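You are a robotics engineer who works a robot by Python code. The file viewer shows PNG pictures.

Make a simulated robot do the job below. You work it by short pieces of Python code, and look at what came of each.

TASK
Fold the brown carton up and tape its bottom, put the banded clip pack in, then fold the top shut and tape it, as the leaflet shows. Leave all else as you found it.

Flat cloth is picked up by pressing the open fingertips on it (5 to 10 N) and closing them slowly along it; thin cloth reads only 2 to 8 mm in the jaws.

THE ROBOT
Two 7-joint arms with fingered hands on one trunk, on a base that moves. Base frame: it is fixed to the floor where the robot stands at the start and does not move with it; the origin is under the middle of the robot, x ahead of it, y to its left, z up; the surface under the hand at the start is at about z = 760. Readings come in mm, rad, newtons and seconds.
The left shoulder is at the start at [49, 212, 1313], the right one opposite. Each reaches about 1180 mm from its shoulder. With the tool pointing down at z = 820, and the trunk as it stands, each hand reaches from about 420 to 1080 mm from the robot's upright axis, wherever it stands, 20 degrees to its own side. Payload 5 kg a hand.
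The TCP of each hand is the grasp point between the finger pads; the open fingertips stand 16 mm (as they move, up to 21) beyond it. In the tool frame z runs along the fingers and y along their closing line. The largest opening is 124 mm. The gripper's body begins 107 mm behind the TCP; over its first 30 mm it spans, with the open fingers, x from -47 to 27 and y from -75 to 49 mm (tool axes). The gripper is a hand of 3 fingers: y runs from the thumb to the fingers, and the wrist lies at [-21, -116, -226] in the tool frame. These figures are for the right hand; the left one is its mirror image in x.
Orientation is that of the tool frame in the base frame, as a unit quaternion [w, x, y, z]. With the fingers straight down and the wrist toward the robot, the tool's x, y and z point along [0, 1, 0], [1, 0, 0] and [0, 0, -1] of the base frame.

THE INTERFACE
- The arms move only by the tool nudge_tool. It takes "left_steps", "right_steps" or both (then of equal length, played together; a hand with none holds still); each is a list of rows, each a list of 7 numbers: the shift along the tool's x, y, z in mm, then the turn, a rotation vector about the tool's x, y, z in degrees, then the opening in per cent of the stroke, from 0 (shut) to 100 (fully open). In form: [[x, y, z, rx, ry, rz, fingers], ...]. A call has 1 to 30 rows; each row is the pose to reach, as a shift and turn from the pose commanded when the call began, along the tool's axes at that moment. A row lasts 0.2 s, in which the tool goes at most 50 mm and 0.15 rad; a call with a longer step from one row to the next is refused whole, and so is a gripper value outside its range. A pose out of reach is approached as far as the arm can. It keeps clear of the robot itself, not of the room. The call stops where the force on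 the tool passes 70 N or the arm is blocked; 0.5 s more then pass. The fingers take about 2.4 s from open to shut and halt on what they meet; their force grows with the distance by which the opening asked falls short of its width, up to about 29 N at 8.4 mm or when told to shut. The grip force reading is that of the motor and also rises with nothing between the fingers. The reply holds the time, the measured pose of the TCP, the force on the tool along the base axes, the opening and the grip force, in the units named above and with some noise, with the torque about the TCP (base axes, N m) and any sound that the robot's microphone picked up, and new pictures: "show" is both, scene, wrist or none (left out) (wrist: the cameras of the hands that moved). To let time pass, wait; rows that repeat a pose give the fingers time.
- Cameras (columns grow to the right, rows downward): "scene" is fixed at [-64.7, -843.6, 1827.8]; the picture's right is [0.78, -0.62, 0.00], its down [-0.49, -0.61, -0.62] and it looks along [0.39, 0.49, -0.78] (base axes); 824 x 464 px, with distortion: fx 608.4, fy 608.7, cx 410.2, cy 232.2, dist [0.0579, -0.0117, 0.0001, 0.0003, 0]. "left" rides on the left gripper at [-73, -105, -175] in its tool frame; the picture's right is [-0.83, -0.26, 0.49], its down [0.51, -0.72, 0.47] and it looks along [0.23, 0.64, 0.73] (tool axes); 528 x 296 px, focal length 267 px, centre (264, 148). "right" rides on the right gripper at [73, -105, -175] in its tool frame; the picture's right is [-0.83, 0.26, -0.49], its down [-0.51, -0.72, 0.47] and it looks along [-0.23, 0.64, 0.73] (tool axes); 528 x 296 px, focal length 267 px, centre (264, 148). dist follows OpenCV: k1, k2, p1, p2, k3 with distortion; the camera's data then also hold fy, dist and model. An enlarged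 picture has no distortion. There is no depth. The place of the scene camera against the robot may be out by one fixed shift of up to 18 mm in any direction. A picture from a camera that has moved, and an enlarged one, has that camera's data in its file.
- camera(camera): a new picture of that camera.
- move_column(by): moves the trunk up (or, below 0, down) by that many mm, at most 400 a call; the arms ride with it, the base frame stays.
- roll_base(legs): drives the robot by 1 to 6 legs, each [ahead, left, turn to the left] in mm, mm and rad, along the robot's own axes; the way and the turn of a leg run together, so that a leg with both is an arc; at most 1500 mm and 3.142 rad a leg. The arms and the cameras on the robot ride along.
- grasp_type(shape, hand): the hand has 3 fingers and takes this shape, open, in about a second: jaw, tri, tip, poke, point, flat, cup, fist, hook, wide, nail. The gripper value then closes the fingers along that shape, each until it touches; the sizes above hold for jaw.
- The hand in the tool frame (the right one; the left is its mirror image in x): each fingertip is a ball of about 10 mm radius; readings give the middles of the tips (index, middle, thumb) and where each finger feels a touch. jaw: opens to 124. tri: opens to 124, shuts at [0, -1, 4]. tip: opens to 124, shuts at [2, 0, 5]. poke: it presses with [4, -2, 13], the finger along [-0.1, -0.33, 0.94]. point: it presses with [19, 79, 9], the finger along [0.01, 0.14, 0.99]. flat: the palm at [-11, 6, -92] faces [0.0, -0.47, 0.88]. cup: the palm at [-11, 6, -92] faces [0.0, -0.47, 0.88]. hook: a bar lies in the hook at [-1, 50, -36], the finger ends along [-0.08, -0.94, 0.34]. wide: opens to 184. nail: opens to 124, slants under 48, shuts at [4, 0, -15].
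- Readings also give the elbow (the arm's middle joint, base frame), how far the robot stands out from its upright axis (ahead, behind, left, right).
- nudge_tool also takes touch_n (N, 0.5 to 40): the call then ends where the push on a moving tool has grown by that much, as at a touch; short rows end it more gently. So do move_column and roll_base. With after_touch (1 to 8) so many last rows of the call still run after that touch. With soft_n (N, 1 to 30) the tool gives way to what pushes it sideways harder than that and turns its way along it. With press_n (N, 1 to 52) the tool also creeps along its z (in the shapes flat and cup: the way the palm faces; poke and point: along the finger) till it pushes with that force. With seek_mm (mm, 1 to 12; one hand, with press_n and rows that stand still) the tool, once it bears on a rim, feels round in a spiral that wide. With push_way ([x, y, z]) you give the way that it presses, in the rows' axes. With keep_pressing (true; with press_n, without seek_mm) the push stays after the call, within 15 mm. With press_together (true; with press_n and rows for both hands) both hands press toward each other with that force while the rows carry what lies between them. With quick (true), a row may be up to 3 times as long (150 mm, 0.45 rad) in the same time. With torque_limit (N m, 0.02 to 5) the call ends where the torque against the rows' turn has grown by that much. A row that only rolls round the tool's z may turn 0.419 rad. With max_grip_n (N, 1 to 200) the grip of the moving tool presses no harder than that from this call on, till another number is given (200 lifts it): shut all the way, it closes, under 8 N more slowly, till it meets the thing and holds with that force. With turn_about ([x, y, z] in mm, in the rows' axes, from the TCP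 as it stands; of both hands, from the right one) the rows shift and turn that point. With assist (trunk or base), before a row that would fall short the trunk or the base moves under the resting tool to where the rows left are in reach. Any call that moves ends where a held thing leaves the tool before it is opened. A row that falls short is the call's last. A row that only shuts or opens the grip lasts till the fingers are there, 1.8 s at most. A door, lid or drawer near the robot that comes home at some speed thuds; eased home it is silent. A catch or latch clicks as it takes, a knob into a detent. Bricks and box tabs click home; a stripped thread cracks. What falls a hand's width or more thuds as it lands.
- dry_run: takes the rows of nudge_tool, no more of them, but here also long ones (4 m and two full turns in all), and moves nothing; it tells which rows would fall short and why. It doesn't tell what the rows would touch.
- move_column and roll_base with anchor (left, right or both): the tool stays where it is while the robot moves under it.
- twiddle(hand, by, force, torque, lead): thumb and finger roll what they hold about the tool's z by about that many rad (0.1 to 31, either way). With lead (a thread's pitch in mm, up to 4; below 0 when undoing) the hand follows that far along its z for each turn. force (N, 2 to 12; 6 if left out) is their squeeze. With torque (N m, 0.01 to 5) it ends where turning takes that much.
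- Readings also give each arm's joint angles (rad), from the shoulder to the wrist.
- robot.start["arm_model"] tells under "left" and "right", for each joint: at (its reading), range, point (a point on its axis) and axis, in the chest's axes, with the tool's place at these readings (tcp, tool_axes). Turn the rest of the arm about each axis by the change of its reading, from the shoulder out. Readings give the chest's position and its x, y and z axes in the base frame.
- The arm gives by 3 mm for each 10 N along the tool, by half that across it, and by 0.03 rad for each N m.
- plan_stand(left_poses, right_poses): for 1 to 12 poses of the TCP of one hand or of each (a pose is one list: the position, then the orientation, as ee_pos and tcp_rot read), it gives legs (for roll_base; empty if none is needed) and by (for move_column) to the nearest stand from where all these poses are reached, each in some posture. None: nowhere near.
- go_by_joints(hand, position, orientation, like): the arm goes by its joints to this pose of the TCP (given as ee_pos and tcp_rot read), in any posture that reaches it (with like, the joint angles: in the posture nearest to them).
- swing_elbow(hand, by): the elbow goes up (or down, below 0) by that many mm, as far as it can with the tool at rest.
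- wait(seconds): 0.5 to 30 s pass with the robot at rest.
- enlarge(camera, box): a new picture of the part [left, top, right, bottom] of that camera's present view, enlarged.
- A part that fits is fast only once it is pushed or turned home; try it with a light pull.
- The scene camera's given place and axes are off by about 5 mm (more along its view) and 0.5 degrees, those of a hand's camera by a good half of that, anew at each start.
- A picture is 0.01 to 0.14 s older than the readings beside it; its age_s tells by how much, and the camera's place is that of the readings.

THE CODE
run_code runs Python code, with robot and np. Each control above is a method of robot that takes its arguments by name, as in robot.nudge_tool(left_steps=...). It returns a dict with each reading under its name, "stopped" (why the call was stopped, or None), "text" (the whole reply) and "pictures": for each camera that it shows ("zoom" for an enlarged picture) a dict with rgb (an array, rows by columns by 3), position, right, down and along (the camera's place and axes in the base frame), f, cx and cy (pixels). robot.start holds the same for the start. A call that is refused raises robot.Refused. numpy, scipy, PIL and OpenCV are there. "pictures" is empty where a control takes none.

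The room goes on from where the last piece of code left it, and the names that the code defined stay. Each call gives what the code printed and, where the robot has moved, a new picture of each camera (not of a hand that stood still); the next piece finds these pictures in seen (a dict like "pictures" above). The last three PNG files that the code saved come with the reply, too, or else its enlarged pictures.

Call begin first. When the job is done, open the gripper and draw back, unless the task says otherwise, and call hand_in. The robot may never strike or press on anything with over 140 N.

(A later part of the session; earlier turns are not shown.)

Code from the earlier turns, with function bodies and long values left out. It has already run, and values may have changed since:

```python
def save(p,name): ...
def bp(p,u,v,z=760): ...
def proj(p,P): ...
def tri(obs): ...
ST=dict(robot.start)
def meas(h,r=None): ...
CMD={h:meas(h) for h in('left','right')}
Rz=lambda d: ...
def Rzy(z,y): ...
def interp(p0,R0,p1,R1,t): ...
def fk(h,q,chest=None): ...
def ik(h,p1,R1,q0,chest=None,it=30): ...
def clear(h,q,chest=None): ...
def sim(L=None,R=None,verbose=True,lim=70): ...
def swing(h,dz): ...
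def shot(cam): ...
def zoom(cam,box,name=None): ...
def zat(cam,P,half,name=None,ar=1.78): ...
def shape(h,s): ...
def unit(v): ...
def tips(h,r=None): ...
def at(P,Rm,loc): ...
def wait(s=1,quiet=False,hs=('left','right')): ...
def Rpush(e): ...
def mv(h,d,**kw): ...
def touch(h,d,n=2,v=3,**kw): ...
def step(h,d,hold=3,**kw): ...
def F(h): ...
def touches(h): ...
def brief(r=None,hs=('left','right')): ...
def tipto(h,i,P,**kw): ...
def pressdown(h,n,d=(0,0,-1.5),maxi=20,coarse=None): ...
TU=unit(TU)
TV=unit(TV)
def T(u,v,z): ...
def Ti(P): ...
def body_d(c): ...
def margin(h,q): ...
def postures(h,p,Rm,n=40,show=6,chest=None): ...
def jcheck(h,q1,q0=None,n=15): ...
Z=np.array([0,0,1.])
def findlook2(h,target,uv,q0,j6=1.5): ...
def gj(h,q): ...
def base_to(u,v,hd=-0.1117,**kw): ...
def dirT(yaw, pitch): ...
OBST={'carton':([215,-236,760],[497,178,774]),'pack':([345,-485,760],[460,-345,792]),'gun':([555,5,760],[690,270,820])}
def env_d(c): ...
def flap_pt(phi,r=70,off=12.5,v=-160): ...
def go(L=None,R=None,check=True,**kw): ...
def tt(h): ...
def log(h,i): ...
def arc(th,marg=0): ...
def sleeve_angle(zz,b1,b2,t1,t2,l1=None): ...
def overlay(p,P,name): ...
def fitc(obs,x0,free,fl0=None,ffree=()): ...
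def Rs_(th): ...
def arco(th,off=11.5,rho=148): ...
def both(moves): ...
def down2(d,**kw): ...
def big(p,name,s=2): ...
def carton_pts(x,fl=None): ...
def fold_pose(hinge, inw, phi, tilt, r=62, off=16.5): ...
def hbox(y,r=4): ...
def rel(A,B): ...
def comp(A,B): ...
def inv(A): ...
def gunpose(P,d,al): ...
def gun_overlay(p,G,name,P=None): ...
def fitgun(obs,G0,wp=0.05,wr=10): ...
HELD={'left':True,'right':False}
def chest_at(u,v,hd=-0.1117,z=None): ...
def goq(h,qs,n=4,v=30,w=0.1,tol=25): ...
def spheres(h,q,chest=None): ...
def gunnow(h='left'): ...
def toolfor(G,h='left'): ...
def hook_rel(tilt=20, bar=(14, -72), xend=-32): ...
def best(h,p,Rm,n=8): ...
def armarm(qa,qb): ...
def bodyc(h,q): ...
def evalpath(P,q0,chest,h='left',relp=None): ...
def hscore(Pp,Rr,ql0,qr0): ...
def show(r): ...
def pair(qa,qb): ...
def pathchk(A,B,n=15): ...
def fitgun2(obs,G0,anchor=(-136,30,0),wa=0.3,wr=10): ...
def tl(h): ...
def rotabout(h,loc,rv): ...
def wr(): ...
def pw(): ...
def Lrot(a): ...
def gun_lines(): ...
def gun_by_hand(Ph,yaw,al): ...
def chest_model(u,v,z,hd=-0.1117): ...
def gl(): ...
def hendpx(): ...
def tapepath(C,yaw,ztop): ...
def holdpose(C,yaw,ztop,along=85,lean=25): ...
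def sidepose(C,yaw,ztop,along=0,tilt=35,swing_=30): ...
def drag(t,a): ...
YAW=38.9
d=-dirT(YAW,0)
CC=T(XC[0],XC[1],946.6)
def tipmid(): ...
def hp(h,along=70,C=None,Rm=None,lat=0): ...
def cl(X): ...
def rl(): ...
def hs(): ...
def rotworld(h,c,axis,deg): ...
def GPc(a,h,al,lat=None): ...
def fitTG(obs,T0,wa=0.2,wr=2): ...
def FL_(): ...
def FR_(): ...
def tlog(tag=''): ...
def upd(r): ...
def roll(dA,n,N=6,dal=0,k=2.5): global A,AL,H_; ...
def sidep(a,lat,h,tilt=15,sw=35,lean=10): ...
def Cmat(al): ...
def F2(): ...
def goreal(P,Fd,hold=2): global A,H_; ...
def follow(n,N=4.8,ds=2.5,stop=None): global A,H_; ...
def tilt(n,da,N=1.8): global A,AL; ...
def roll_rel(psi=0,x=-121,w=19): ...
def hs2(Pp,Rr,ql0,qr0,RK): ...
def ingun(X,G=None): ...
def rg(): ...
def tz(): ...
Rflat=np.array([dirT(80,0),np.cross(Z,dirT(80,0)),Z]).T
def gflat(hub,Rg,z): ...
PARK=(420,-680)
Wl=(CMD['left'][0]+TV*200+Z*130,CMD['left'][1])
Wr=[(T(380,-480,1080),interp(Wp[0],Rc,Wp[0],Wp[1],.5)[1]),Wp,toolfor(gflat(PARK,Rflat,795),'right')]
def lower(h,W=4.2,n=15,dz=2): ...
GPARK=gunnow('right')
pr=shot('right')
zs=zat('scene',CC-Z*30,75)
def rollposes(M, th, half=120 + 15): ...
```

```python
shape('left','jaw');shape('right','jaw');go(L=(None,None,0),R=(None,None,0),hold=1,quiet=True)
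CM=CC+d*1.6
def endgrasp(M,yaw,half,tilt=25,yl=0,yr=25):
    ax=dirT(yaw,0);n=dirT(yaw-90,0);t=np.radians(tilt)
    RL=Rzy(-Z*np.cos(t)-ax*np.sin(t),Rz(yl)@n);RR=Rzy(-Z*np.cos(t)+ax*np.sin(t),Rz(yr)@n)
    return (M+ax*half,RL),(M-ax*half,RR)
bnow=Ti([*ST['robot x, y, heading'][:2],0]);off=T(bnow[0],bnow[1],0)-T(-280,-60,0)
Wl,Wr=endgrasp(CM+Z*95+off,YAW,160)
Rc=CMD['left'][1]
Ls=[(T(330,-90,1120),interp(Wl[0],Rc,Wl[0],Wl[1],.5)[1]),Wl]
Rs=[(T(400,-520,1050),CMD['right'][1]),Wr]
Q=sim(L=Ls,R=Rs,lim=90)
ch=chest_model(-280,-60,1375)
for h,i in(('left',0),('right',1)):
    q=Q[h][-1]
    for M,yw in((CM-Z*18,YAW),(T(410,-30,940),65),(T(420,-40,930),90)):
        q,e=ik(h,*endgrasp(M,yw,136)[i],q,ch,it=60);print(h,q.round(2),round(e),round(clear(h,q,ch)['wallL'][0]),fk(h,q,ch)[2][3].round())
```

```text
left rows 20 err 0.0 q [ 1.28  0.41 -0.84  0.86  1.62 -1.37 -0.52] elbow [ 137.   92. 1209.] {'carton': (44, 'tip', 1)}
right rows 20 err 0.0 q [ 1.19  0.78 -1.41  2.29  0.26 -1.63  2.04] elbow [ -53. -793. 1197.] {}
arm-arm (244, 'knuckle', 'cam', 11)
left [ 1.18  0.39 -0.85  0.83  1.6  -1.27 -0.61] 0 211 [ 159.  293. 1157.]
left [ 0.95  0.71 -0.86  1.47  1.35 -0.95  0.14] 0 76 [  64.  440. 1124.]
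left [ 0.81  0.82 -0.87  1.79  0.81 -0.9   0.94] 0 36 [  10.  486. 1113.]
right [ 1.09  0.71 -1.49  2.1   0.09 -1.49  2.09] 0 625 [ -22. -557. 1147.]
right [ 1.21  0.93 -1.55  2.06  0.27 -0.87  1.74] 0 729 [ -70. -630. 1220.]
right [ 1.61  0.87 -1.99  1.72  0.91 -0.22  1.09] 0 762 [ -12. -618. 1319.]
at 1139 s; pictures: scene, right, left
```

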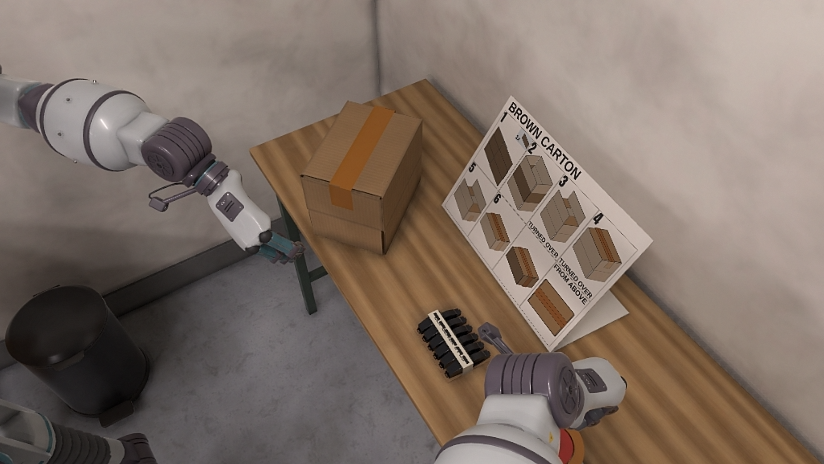

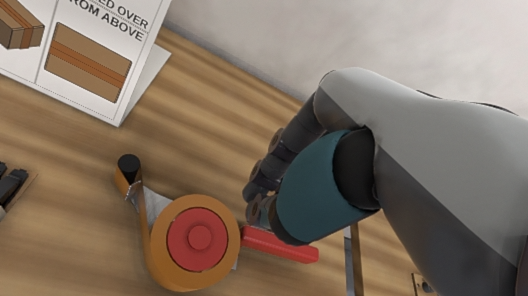

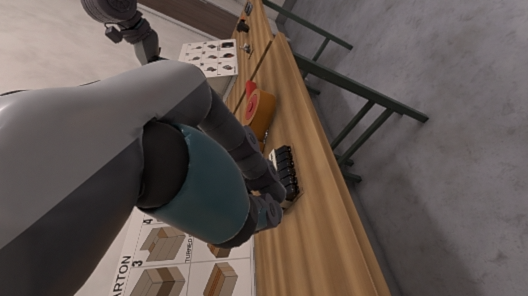

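```python
go(L=Ls,R=Rs,v=30,w=0.1,quiet=True);swing('left',-60);swing('right',-120)
base_to(-280,-80)
Wl,Wr=endgrasp(CM+Z*80,YAW,160);W2=endgrasp(CM-Z*16,YAW,155)
OBST.pop('carton')
sim(L=[Wl,W2[0],endgrasp(T(410,-30,940),65,136)[0],endgrasp(T(420,-40,930),90,136)[0]],R=[Wr,W2[1],endgrasp(T(410,-30,940),65,136)[1],endgrasp(T(420,-40,930),90,136)[1]],lim=100)
go(L=Wl,R=Wr,quiet=True)
pl_=shot('left');save(pl_,'a.png')
```

```text
left elbow [123.2, 4.7, 1151.8] [1.141, 0.185, -0.183, 0.853, 1.023, -1.642, -0.599] None
right elbow [-101.2, -754.7, 1087.2] [0.841, 0.677, -1.009, 2.281, 0.127, -1.679, 1.73] None
base [-280.  -83.    0.] [-287.1, -51.8, -0.117] None [-299.3, -51.1, 1376.6]
left rows 16 err 0.2 q [ 0.44  0.22 -0.01  1.79  0.55 -1.38  0.28] elbow [-71. 242. 939.] {}
right rows 16 err 0.1 q [ 1.18  0.86 -1.42  1.73  1.04 -0.49  0.71] elbow [ -52. -636. 1206.] {}
arm-arm (166, 'elbow', 'cam', 5)
at 1151 s; pictures: scene, right, left, a.png
```

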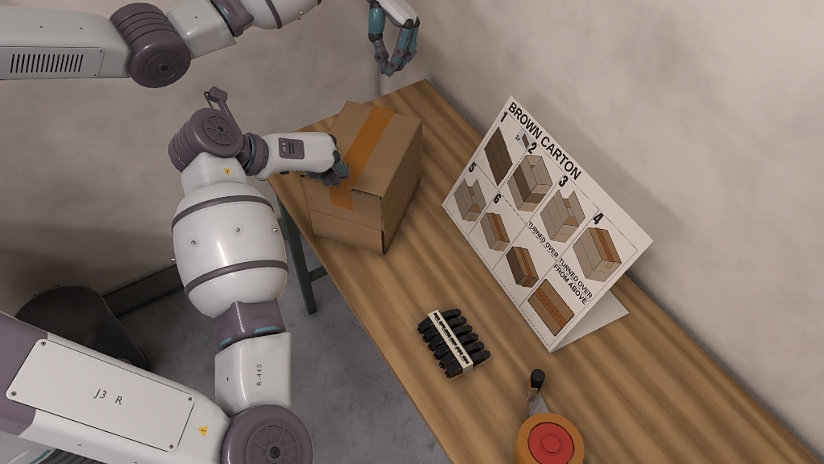

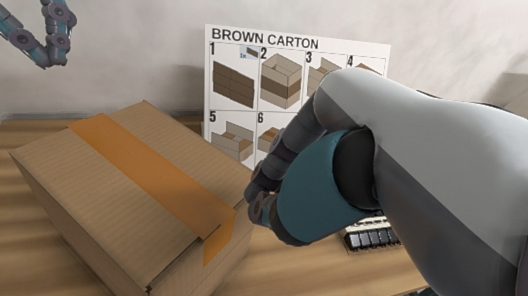

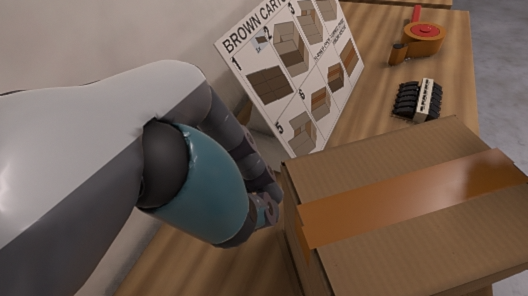

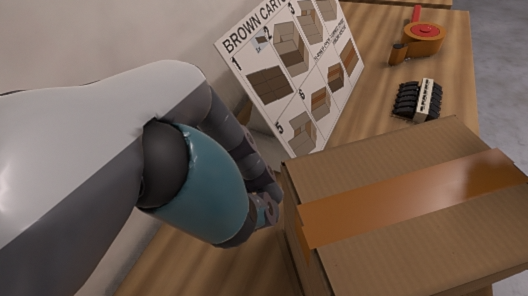

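```python
W=(CM-d*205+Z*10,endgrasp(CM,YAW,160,tilt=32)[0][1]);sim(L=W,lim=100)
go(L=W,v=20,hold=1,quiet=True)
zl=zoom('left',[230,116,528,284],'a.png');zr=zoom('right',[120,170,320,283],'b.png')
```

```text
left rows 4 err 22.8 q [ 1.36  0.18 -0.17  0.2   1.04 -1.49 -0.94] elbow [ 207.  187. 1244.] {}
Traceback (most recent call last):
  File "code252", line 2, in <module>
    go(L=W,v=20,hold=1,quiet=True)
    ~~^^^^^^^^^^^^^^^^^^^^^^^^^^^^
  File "code71", line 11, in go
    if e>8: raise Exception(f'{h} ik error {e:.0f} at row {i} q {q.round(2)}')
            ^^^^^^^^^^^^^^^^^^^^^^^^^^^^^^^^^^^^^^^^^^^^^^^^^^^^^^^^^^^^^^^^^^
Exception: left ik error 28 at row 2 q [ 1.28  0.2  -0.15  0.36  1.04 -1.52 -0.86]
at 1151 s; pictures: none, as the robot has not moved
```

```python
M=CM-Z*16;half=152
Wl,Wr=endgrasp(M,YAW,half);go(L=Wl,R=Wr,v=12,hold=2,touch_n=4,quiet=True)
def sq(ax): return float(F('left')@ax),float(-F('right')@ax)
ax=dirT(YAW,0)
for i in range(14):
    half-=3 if i<4 else 1.5
    Wl,Wr=endgrasp(M,YAW,half);go(L=Wl,R=Wr,hold=2,quiet=True);print(half,np.round(sq(ax),1),F('left').round(1),F('right').round(1))
    if min(sq(ax))>4.5: break
```

```text
149 [-0.1 -0.3] [-0.3  0.2  0.2] [ 0.1  0.3 -0.3]
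146 [-0.1 -0. ] [-0.1 -0.   0.2] [ 0.2 -0.2  0. ]
143 [-0.   0.2] [ 0.1 -0.2  0.3] [-0.2  0.  -0. ]
140 [4.1 4.3] [ 3.7  1.7 -0.2] [-3.4 -2.7  0. ]
138.5 [9.4 9.3] [ 7.9  5.  -0.6] [-7.9 -4.9 -0.1]
at 1160 s; pictures: scene, right, left
```

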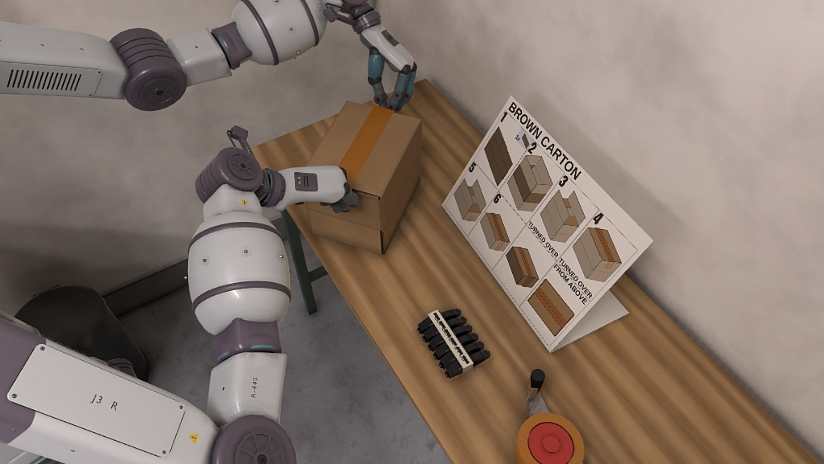

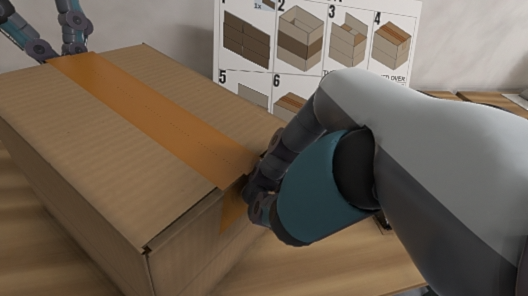

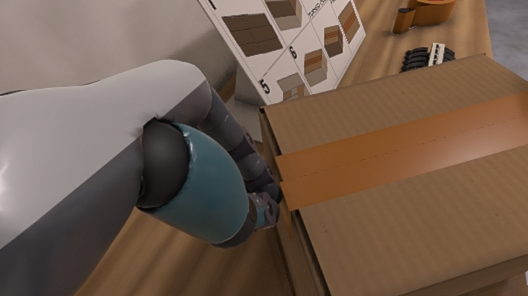

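```python
M0=M.copy();M1=T(420,-40,M[2])
for t,dz in((0,6),(.2,6),(.4,6),(.6,6),(.8,6),(1,6),(1,0)):
    yw=YAW+(90-YAW)*t;M=M0+(M1-M0)*t+Z*dz;ax=dirT(yw,0)
    Wl,Wr=endgrasp(M,yw,half);go(L=Wl,R=Wr,v=8,w=0.04,hold=2,quiet=True);f=np.mean(sq(ax));print(t,half,np.round(sq(ax),1),round(F('left')[2]+F('right')[2],1))
    half+=float(np.clip((f-8.5)/4,-1.5,1.5))
    if f<2: break
P=carton_pts([420,-40,896.3,0,90,0,90],{'nTl':90,'nBl':90,'nTs':90,'nBs':90});overlay(zat('scene',T(420,-40,880),85),P,'a.png')
```

```text
0 138.5 [8.8 8.8] -0.9
0.2 138.5780029244667 [10.   9.7] -0.6
0.4 138.92675223915825 [8.1 7.5] -0.9
0.6 138.74846965818918 [8.8 7.9] -0.6
0.8 138.71430376177295 [7.5 6.7] -1.1
1 138.36747844892363 [7.5 7.7] -1.2
1 138.1425570418326 [10.  10.4] -0.7
at 1170 s; pictures: scene, right, left, a.png
```

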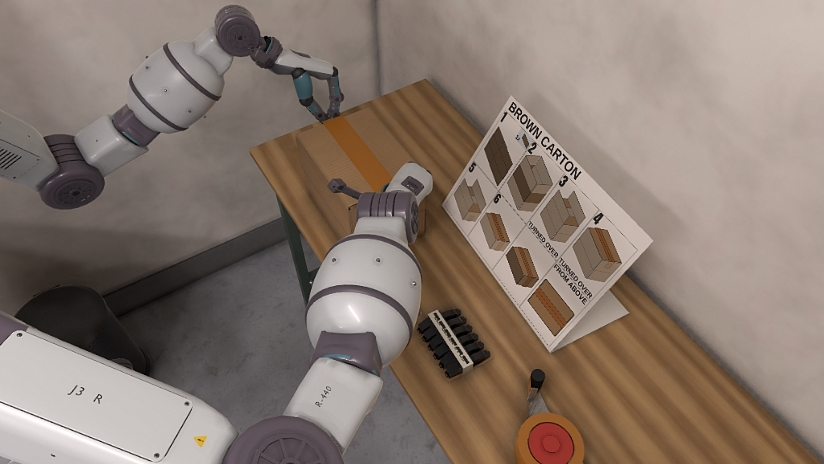

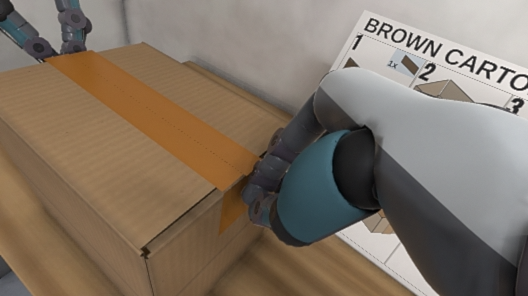

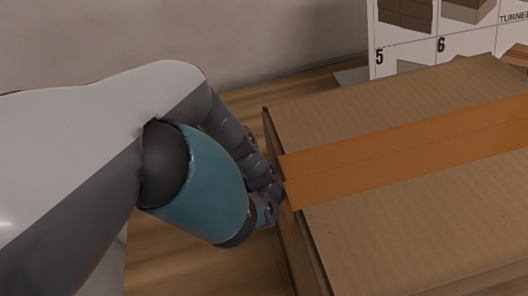

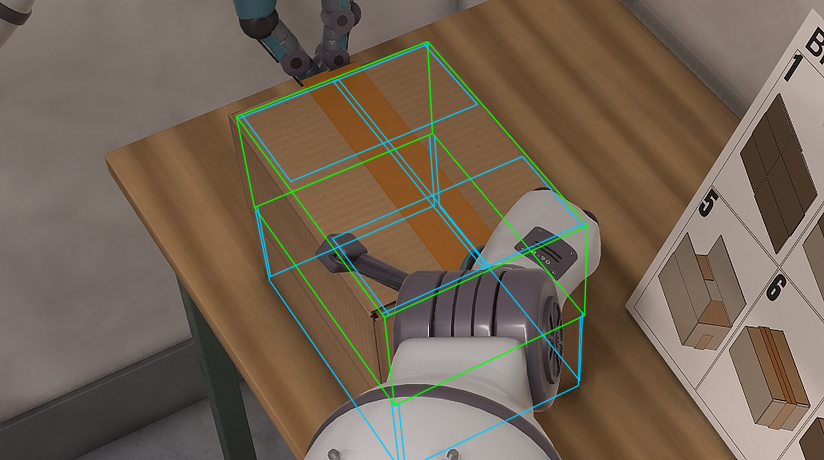

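```python
Wl,Wr=endgrasp(M-Z*1,90,half);go(L=Wl,R=Wr,quiet=True)
Wl,Wr=endgrasp(M-Z*1,90,half+25);go(L=Wl,R=Wr,v=5,quiet=True)
MC=T(418,-39,898)
def rollposes(M,th,half):
    y=TU*np.cos(np.radians(th))-Z*np.sin(np.radians(th))
    return (M+TV*half,Rzy(-TV,y)),(M-TV*half,Rzy(TV,y))
Wl,Wr=rollposes(MC+Z*15,20,190)
OBST['carton']=([334,-160,760],[504,82,950])
sim(L=Wl,R=Wr,lim=90)
```

```text
left rows 14 err 0.4 q [ 0.45  0.07  0.47  1.35  1.27 -1.45  0.4 ] elbow [-74. 188. 931.] {'carton': (22, 'tip', 0)}
right rows 14 err 0.0 q [ 0.62  0.79 -0.86  1.43  2.53 -0.49  0.11] elbow [-156. -600. 1069.] {'pack': (76, 'knuckle', 13), 'carton': (24, 'tip', 0)}
arm-arm (289, 'tip', 'tip', 0)
at 1172 s; pictures: scene, right, left
```

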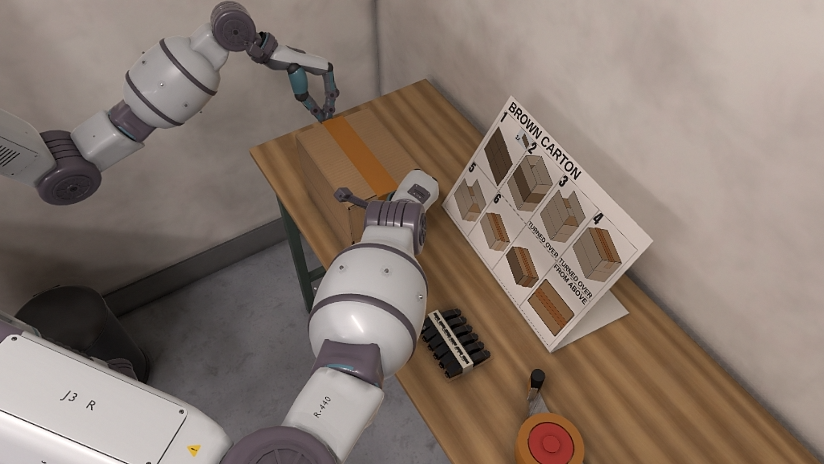

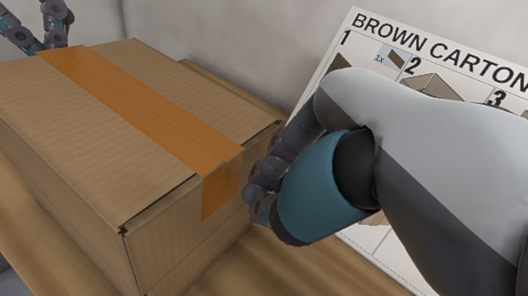

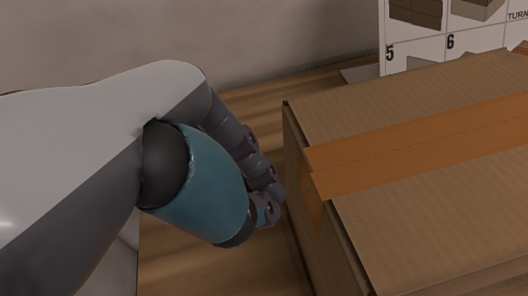

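```python
go(L=Wl,R=Wr,v=20,w=0.1,quiet=True);swing('left',45);swing('right',-70)
go(L=(None,None,30),R=(None,None,30),hold=1,quiet=True)
zl=zoom('left',[250,90,528,246],'a.png');zr=zoom('right',[0,90,278,246],'b.png')
```

```text
left elbow [-96.7, 374.8, 980.6] [0.374, 0.527, -0.141, 1.347, 1.885, -0.949, 0.394] None
right elbow [-188.4, -532.1, 995.3] [0.428, 0.597, -0.435, 1.449, 1.972, -0.682, 0.433] None
at 1180 s; pictures: scene, right, left, a.png, b.png
```

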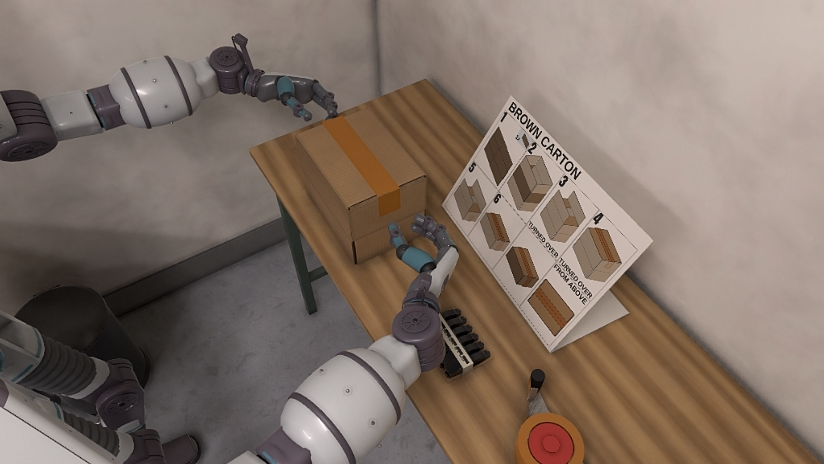

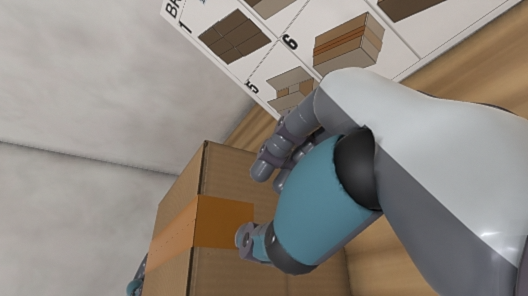

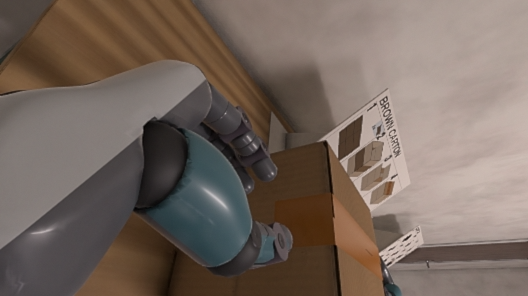

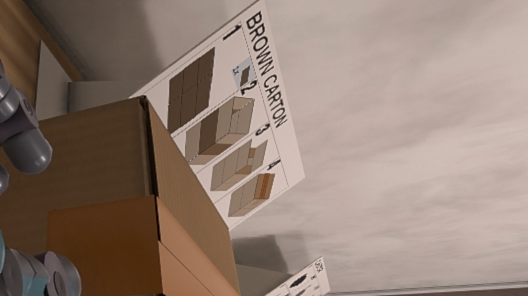

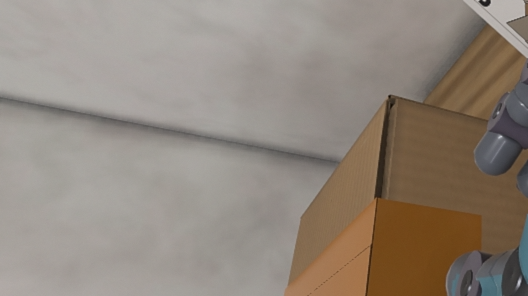

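```python
MC=T(417,-39,897);ax=TV
def squeeze(M,th,half,N=8):
    Wl,Wr=rollposes(M,th,half);go(L=Wl,R=Wr,v=10,hold=1,touch_n=4,quiet=True)
    for i in range(14):
        f=np.mean(sq(TV))
        if f>N-2: break
        half-=2.5 if f<1 else 0.8
        Wl,Wr=rollposes(M,th,half);go(L=Wl,R=Wr,hold=2,quiet=True)
    print(half,np.round(sq(TV),1),[None if t is None else Ti(t).round().tolist() for h in('left','right') for t in(touches(h) or [])])
    return half
half=squeeze(MC,20,143)
def rollpath(M0,M1,th0,top,n=6):
    o=[(M0+Z*(top-M0[2])*0.6,th0)]
    for t in np.linspace(0,1,n+1)[1:]: o.append((np.r_[(M0+(M1-M0)*t)[:2],np.interp(t,[0,.2,.75,1],[M0[2]+(top-M0[2])*.6,top,top,M1[2]+18])],th0+90*t))
    return o
M1=T(425,-39,760+86);RP=rollpath(MC,M1,20,935)
OBST.pop('carton')
sim(L=[rollposes(m,t,half)[0] for m,t in RP],R=[rollposes(m,t,half)[1] for m,t in RP],lim=90)
```

```text
136.49999999999994 [7.8 7.6] [None, None, [384.0, 87.0, 914.0], [449.0, -164.0, 901.0], None, [388.0, -163.0, 915.0]]
left rows 19 err 0.0 q [ 0.82  0.57 -0.67  1.02  1.78 -1.56  1.83] elbow [  54.  366. 1069.] {'table': (33, 'knuckle', 18)}
right rows 19 err 0.0 q [ 0.92  0.57 -0.97  1.09  1.95 -1.36  1.89] elbow [ -24. -530. 1091.] {'table': (33, 'knuckle', 18), 'leaf': (89, 'cam', 18), 'pack': (56, 'palm', 18)}
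arm-arm (241, 'tip', 'tip', 0)
at 1188 s; pictures: scene, right, left
```

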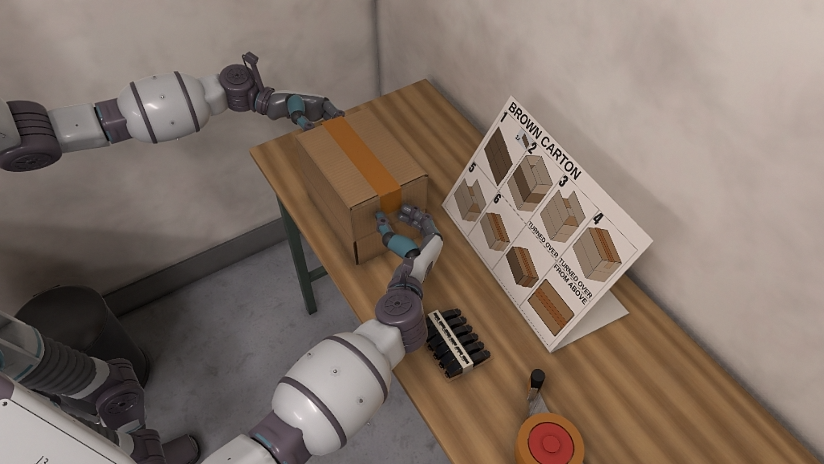

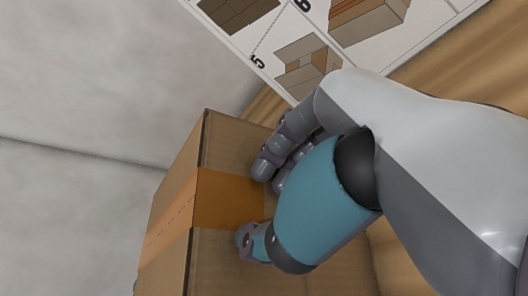

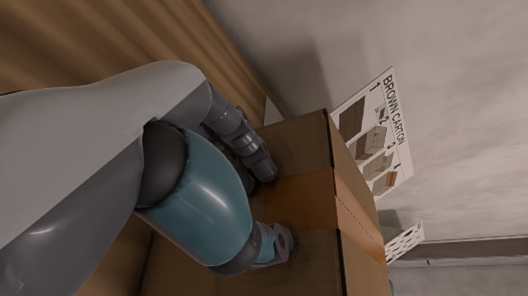

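```python
def doroll(RP,half,N=11):
    for m,t in RP:
        half+=float(np.clip((np.mean(sq(TV))-N)/5,-1,1))
        Wl,Wr=rollposes(m,t,half);go(L=Wl,R=Wr,v=10,w=0.07,hold=2,quiet=True);print(round(t),round(half,1),np.round(sq(TV),1),round(F('left')[2]+F('right')[2],1),[sum(x is not None for x in (touches(h) or [])) for h in('left','right')])
        if np.mean(sq(TV))<2: return half,m,t,False
    return half,m,t,True
half,M,th,ok=doroll(RP,half)
def setdown(M,th,half,dz=3,n=10):
    for i in range(n):
        M=M-Z*dz;Wl,Wr=rollposes(M,th,half);go(L=Wl,R=Wr,hold=2,quiet=True);fz=F('left')[2]+F('right')[2];print(round(M[2],1),round(fz,1),end='; ')
        if fz>0.8: break
    return M
if ok: M=setdown(M,th,half)
```

```text
STOPPED: stopped in row 2 (right hand): the held thing left the tool; the commanded pose is now the measured one
left p [425.2  54.4 898.7] z [-0.12 -0.99  0.01] y [ 0.93 -0.12 -0.34] F [-0.5  0.5  0.5] T [0.02, 0.03, -0.04] w 37.4 g 0.1 err [  0.    4.7 -21.1] touch [[456.2, 33.8, 901.5], None, None]
right p [ 395.5 -224.8  899.2] z [ 0.13  0.99 -0.01] y [ 0.93 -0.12 -0.34] F [-0.5  0.   0.1] T [-0.01, 0.04, 0.02] w 35.2 g 0.1 err [  0.6  -4.6 -20.6] touch None
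20 135.8 [0.4 0.1] 0.6 [1, 0]
at 1189 s; pictures: scene
```

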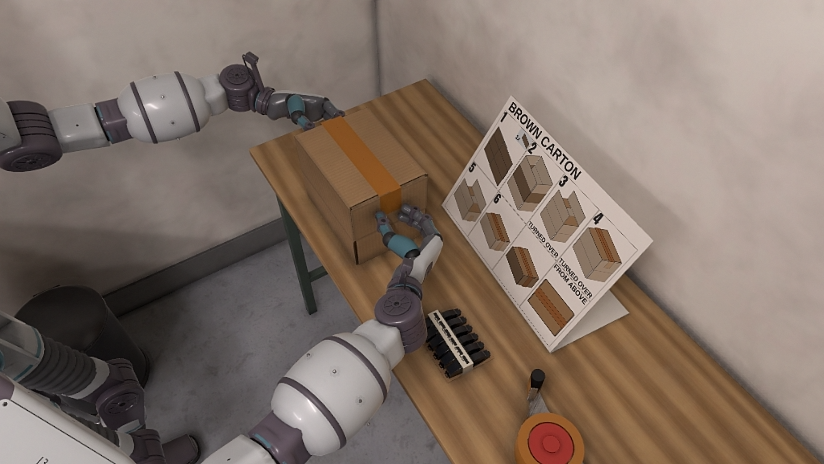

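```python
Wl,Wr=rollposes(MC,20,146);go(L=Wl,R=Wr,v=5,quiet=True);go(L=(None,None,0),R=(None,None,0),hold=3,quiet=True)
half=squeeze(MC,20,143,N=10)
half,M,th,ok=doroll(RP,half)
if ok: M=setdown(M,th,half)
```

```text
134.79999999999995 [9.3 9.3] []
20 134.5 [9.6 9.6] -0.2 [0, 0]
35 134.2 [11.  10.9] -1.2 [0, 0]
50 134.2 [9.6 9.7] -1.1 [0, 0]
65 133.9 [10.4 11. ] -1.7 [0, 0]
80 133.8 [10. 10.] -1.6 [0, 0]
95 133.6 [ 9.9 10.4] -1.0 [0, 0]
110 133.5 [11.6 11. ] -1.0 [0, 0]
861.0 -1.3; 858.0 -0.6; 855.0 0.5; 852.0 5.8;
at 1212 s; pictures: scene, right, left
```

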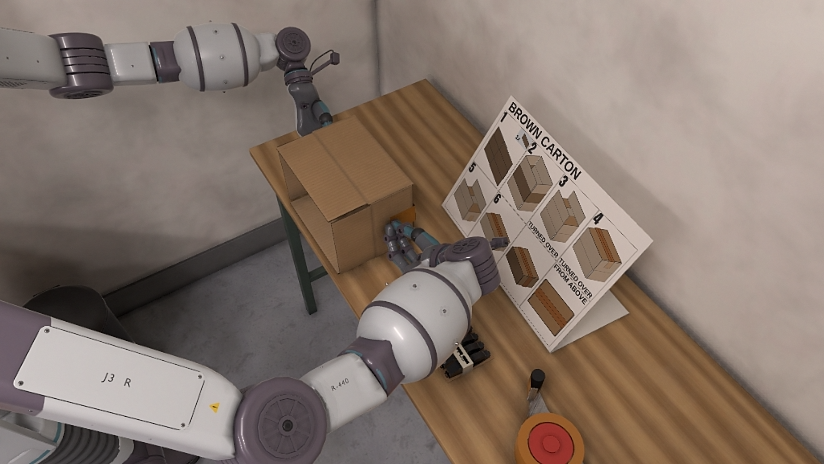

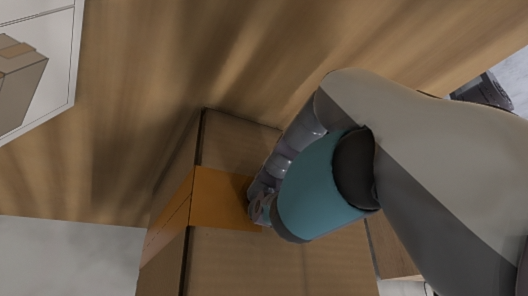

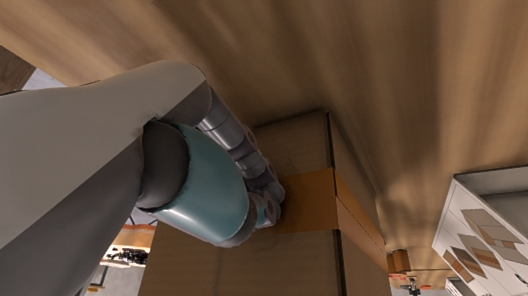

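```python
Wl,Wr=rollposes(M,th,half+22);go(L=Wl,R=Wr,v=4,quiet=True)
MC=T(404,-39,847);M1=T(410,-39,760+76);TH0=20
pre=[(M+Z*5,70,158),(MC+Z*8,TH0,155),(MC,TH0,150)]
RP=rollpath(MC,M1,TH0,885)
sim(L=[rollposes(*x)[0] for x in pre]+[rollposes(m,t,134)[0] for m,t in RP]+[rollposes(M1,TH0+90,134)[0]],R=[rollposes(*x)[1] for x in pre]+[rollposes(m,t,134)[1] for m,t in RP]+[rollposes(M1,TH0+90,134)[1]],lim=90)
zs=zat('scene',T(400,-40,850),85)
for nm,X in(('a',T(476,-159,929)),('b',T(476,81,929)),('c',T(289,-155,929)),('d',T(289,-155,760))): print(nm,proj(zs,X).round())
save(zs,'a.png')
```

```text
left rows 38 err 0.1 q [ 0.79  0.58 -0.69  1.02  1.79 -1.52  1.8 ] elbow [  44.  367. 1060.] {'table': (5, 'knuckle', 37)}
right rows 38 err 0.2 q [ 0.89  0.57 -0.98  1.08  1.95 -1.33  1.86] elbow [ -33. -528. 1081.] {'table': (5, 'knuckle', 37), 'leaf': (89, 'cam', 37), 'pack': (19, 'palm', 16), 'gun': (88, 'wrist', 15)}
arm-arm (237, 'tip', 'tip', 18)
a [[574. 220.]]
b [[417.  34.]]
c [[344. 320.]]
d [[365. 457.]]
at 1214 s; pictures: scene, right, left, a.png
```

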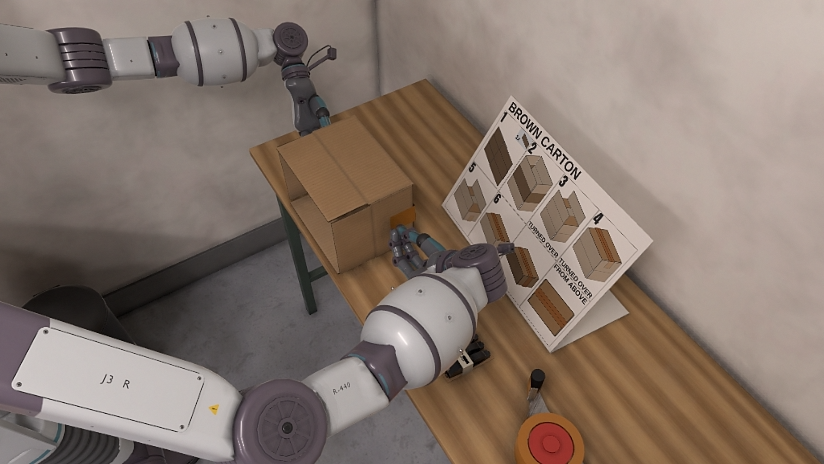

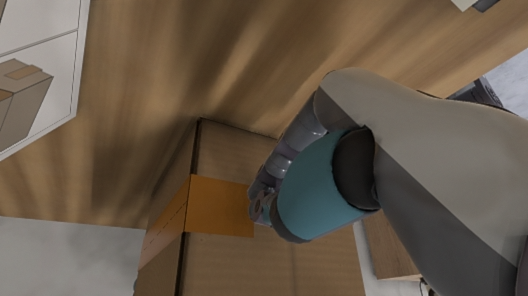

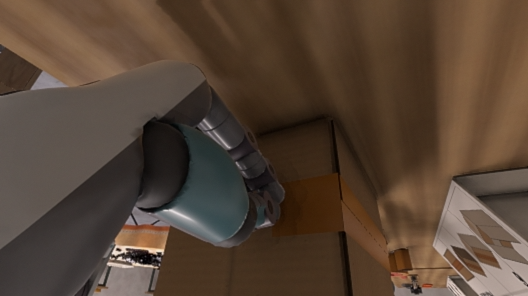

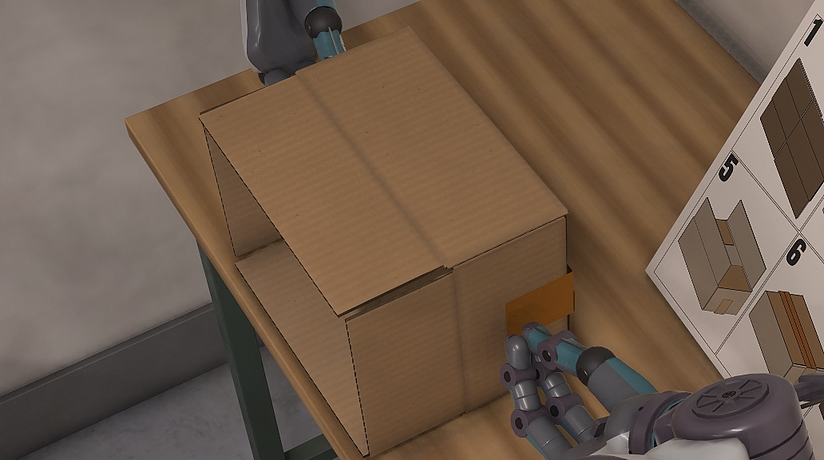

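```python
MC=T(394,-39,847);M1=T(410,-39,760+82);TH0=30
pre=[(M+Z*5,70,158),(MC+Z*8,TH0,155),(MC,TH0,150)]
RP=rollpath(MC,M1,TH0,895)
sim(L=[rollposes(*x)[0] for x in pre]+[rollposes(m,t,134)[0] for m,t in RP]+[rollposes(M1,TH0+90,134)[0]],R=[rollposes(*x)[1] for x in pre]+[rollposes(m,t,134)[1] for m,t in RP]+[rollposes(M1,TH0+90,134)[1]],lim=90)
go(L=[rollposes(*x)[0] for x in pre],R=[rollposes(*x)[1] for x in pre],v=15,w=0.1,quiet=True)
half=squeeze(MC,TH0,143,N=10)
half,M,th,ok=doroll(RP,half)
if ok: M=setdown(M,th,half,dz=2.5)
```

```text
left rows 36 err 0.1 q [ 0.84  0.55 -0.72  0.93  1.82 -1.64  1.91] elbow [  63.  352. 1069.] {'table': (16, 'knuckle', 35)}
right rows 36 err 0.1 q [ 0.93  0.54 -1.    1.    1.99 -1.45  1.97] elbow [ -15. -515. 1087.] {'table': (16, 'knuckle', 35), 'leaf': (73, 'cam', 35), 'pack': (26, 'palm', 14)}
arm-arm (237, 'tip', 'tip', 16)
134.79999999999995 [9.1 9. ] []
30 134.4 [10.2 10.5] -0.9 [0, 0]
45 134.3 [11.9 12.2] -1.7 [0, 0]
60 134.5 [9.7 9.6] -0.2 [0, 0]
75 134.2 [10.8 11.4] -1.4 [0, 0]
90 134.2 [10.9 10.4] -0.8 [0, 0]
105 134.2 [10.3 10.3] -0.9 [0, 0]
120 134.0 [9. 9.] -0.8 [0, 0]
857.5 -1.2; 855.0 -1.3; 852.5 -0.6; 850.0 -1.4; 847.5 -1.0; 845.0 2.9;
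at 1237 s; pictures: scene, right, left
```

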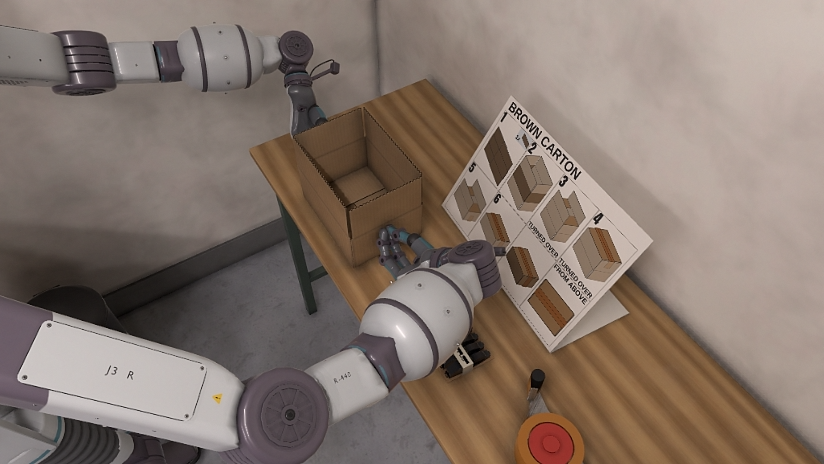

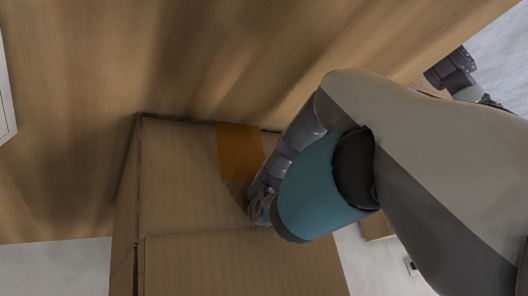

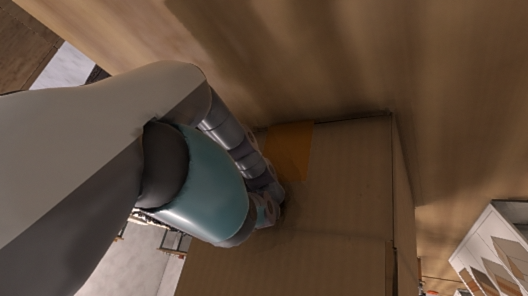

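```python
Wl,Wr=rollposes(M,th,half+22);go(L=Wl,R=Wr,v=4,quiet=True)
OBST['carton']=([322,-162,760],[498,84,952])
Wl,Wr=rollposes(M+Z*70,95,175)
Ln=(T(380,170,1020),Rzy(-Z-TV*0.5+TU*0.2,TU-TV*0.3));Rn=(T(400,-400,990),Rzy(-Z,TU))
sim(L=[Wl,Ln],R=[Wr,Rn],lim=80)
go(L=[Wl,Ln],R=[Wr,Rn],v=25,w=0.1,hold=1,quiet=True)
zs=zat('scene',T(410,-40,860),85,'a.png')
```

```text
left rows 28 err 0.4 q [ 0.55  1.07 -0.57  1.97  1.02 -0.65  0.58] elbow [ -80.  551. 1158.] {'wallL': (-19, 'elbow', 27), 'table': (30, 'knuckle', 0), 'carton': (22, 'tip', 0)}
right rows 28 err 0.0 q [ 1.11  1.08 -1.16  1.9   0.78 -1.09  0.9 ] elbow [-136. -691. 1242.] {'table': (30, 'knuckle', 0), 'pack': (37, 'knuckle', 0), 'carton': (22, 'tip', 0)}
arm-arm (290, 'tip', 'tip', 0)
Traceback (most recent call last):
  File "code262", line 6, in <module>
    go(L=[Wl,Ln],R=[Wr,Rn],v=25,w=0.1,hold=1,quiet=True)
    ~~^^^^^^^^^^^^^^^^^^^^^^^^^^^^^^^^^^^^^^^^^^^^^^^^^^
  File "code71", line 13, in go
    if k in LIM and x[0]<LIM[k]: raise Exception(f'{h} too near {k} {x} row {i}')
                                 ^^^^^^^^^^^^^^^^^^^^^^^^^^^^^^^^^^^^^^^^^^^^^^^^
Exception: left too near wallL (np.float64(33.10102119058956), 'elbow') row 13
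at 1239 s; pictures: scene, right, left
```

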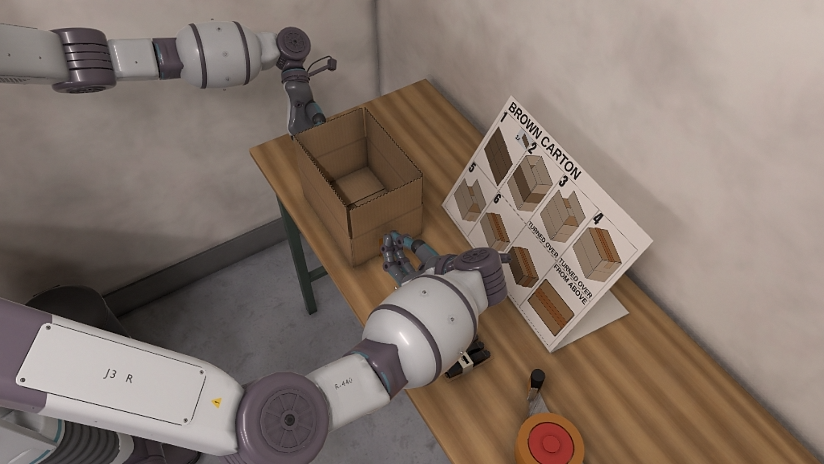

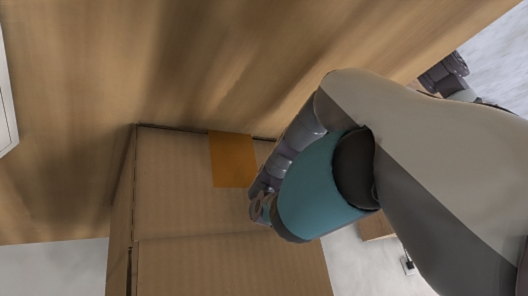

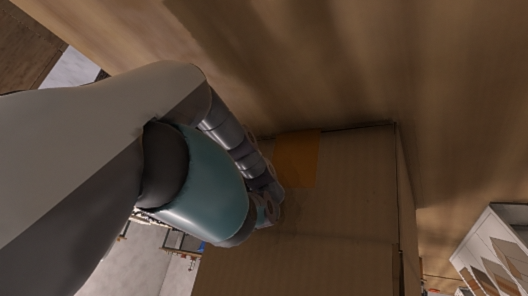

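```python
go(L=Wl,R=Wr,v=25,quiet=True);swing('left',-90);swing('right',-70)
Ln=(T(400,170,1000),Rzy(-Z-TV*0.5+TU*0.2,TU-TV*0.4))
sim(L=[Ln],R=[Rn],lim=120)
go(L=[Ln],R=[Rn],v=25,w=0.1,hold=1,quiet=True)
zs=zat('scene',T(410,-40,860),85,'a.png')
```

```text
left elbow [-7.1, 300.4, 988.4] [0.6, 0.361, 0.019, 1.262, 1.265, -1.824, 1.71] None
right elbow [-91.6, -523.2, 1030.3] [0.681, 0.557, -0.494, 1.346, 1.606, -1.45, 1.859] None
left rows 23 err 0.0 q [ 0.37  0.62 -0.09  1.87  1.04 -1.02  0.06] elbow [ -99.  419. 1002.] {'wallL': (115, 'elbow', 22), 'table': (87, 'knuckle', 0), 'carton': (38, 'tip', 0)}
right rows 23 err 0.0 q [ 0.86  1.   -0.82  1.91  0.73 -1.2   0.77] elbow [-147. -671. 1177.] {'table': (88, 'knuckle', 0), 'pack': (63, 'knuckle', 0), 'carton': (46, 'tip', 0)}
arm-arm (330, 'tip', 'tip', 0)
at 1249 s; pictures: scene, right, left, a.png
```

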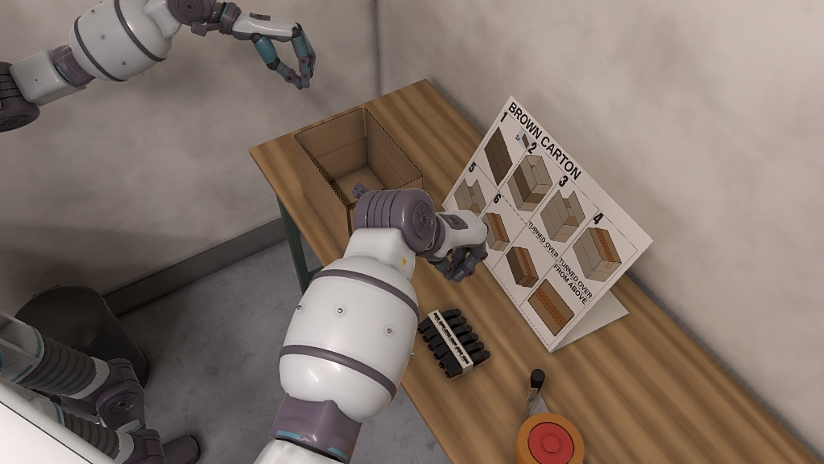

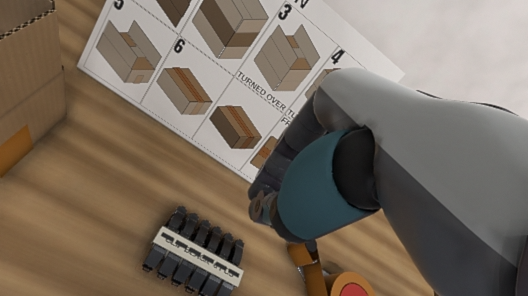

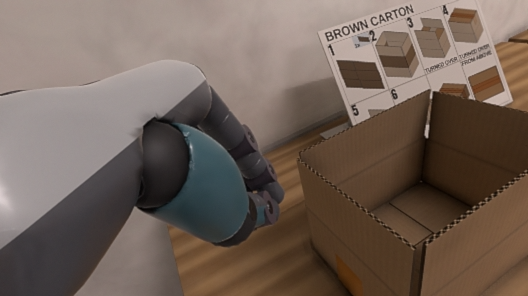

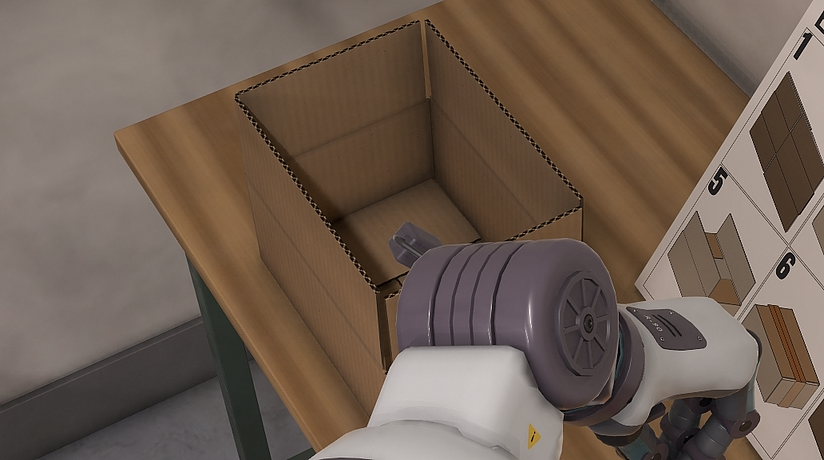

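```python
PK=T(400,-415,775)
zp=zat('scene',PK,42,'a.png');zq=zoom('right',[105,190,293,296],'b.png')
XU=np.array([410,-39,760+3.3+50.3,0,90,0,90]);zl=shot('left')
P=carton_pts(XU,{'fTl':90,'fBl':90,'fTs':90,'fBs':90});overlay(zs,P,'c.png')
```

```text
at 1249 s; pictures: a.png, b.png, c.png
```

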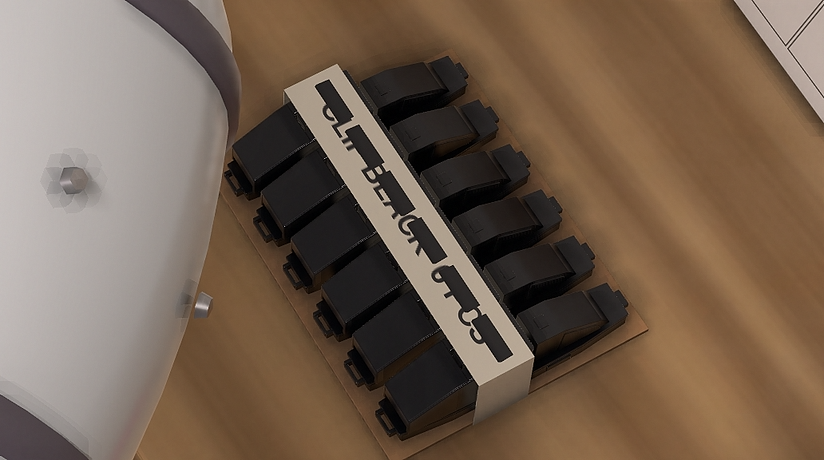

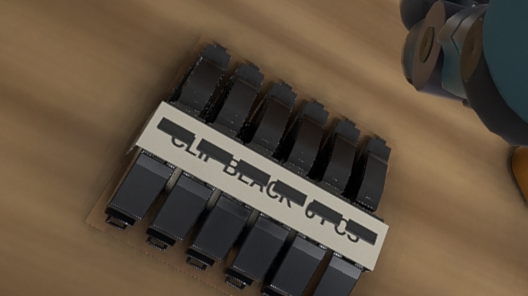

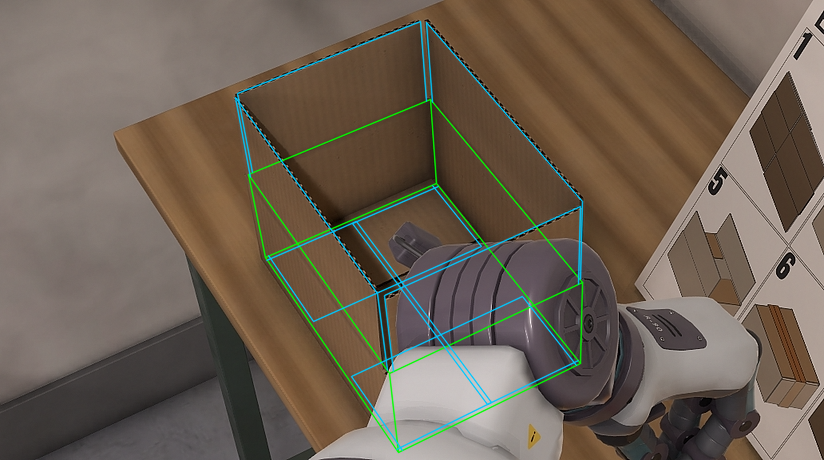

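```python
for nm,a,b in(('band near-left',(283,90),(137,145)),('band far-left',(337,65),(163,102)),('band far-right',(533,359),(389,225)),('band near-right',(478,386),(369,270))):
    X,e=tri([(zp,*a),(zq,*b)]);print(nm,Ti(X).round(1),e)
for nm,p,u,v in(('far-right',zp,649,329),('far-left',zp,450,53),('near-right',zp,389,459),('near-left',zq,86,222),('band foot n',zp,473,424),('band foot f',zp,528,395)): print(nm,Ti(bp(p,u,v,761)).round(1))
for nm,a,b in(('clip1 near top',(232,150),(108,207)),('clip1 far tab',(462,66),(220,48)),('clip1 near tab',(229,180),(113,225))):
    X,e=tri([(zp,*a),(zq,*b)]);print(nm,Ti(X).round(1),e)
```

```text
band near-left [ 386.2 -349.5  789. ] [0.1, 0.1]
band far-left [ 408.6 -350.4  787.6] [0.2, 0.2]
band far-right [ 402.6 -480.5  786.6] [0.2, 0.2]
band near-right [ 380.7 -478.3  785.1] [0.6, 0.6]
far-right [ 452.4 -483.2  761. ]
far-left [ 456.8 -355.   761. ]
near-right [ 348.6 -475.9  761. ]
near-left [ 354.5 -348.3  761. ]
band foot n [ 380.1 -480.3  761. ]
band foot f [ 402.2 -481.4  761. ]
clip1 near top [ 362.2 -353.   773.3] [0.8, 0.8]
clip1 far tab [ 454.3 -364.3  765.8] [1.1, 1.1]
clip1 near tab [ 357.3 -359.4  766.1] [0.5, 0.5]
at 1249 s; pictures: none, as the robot has not moved
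```

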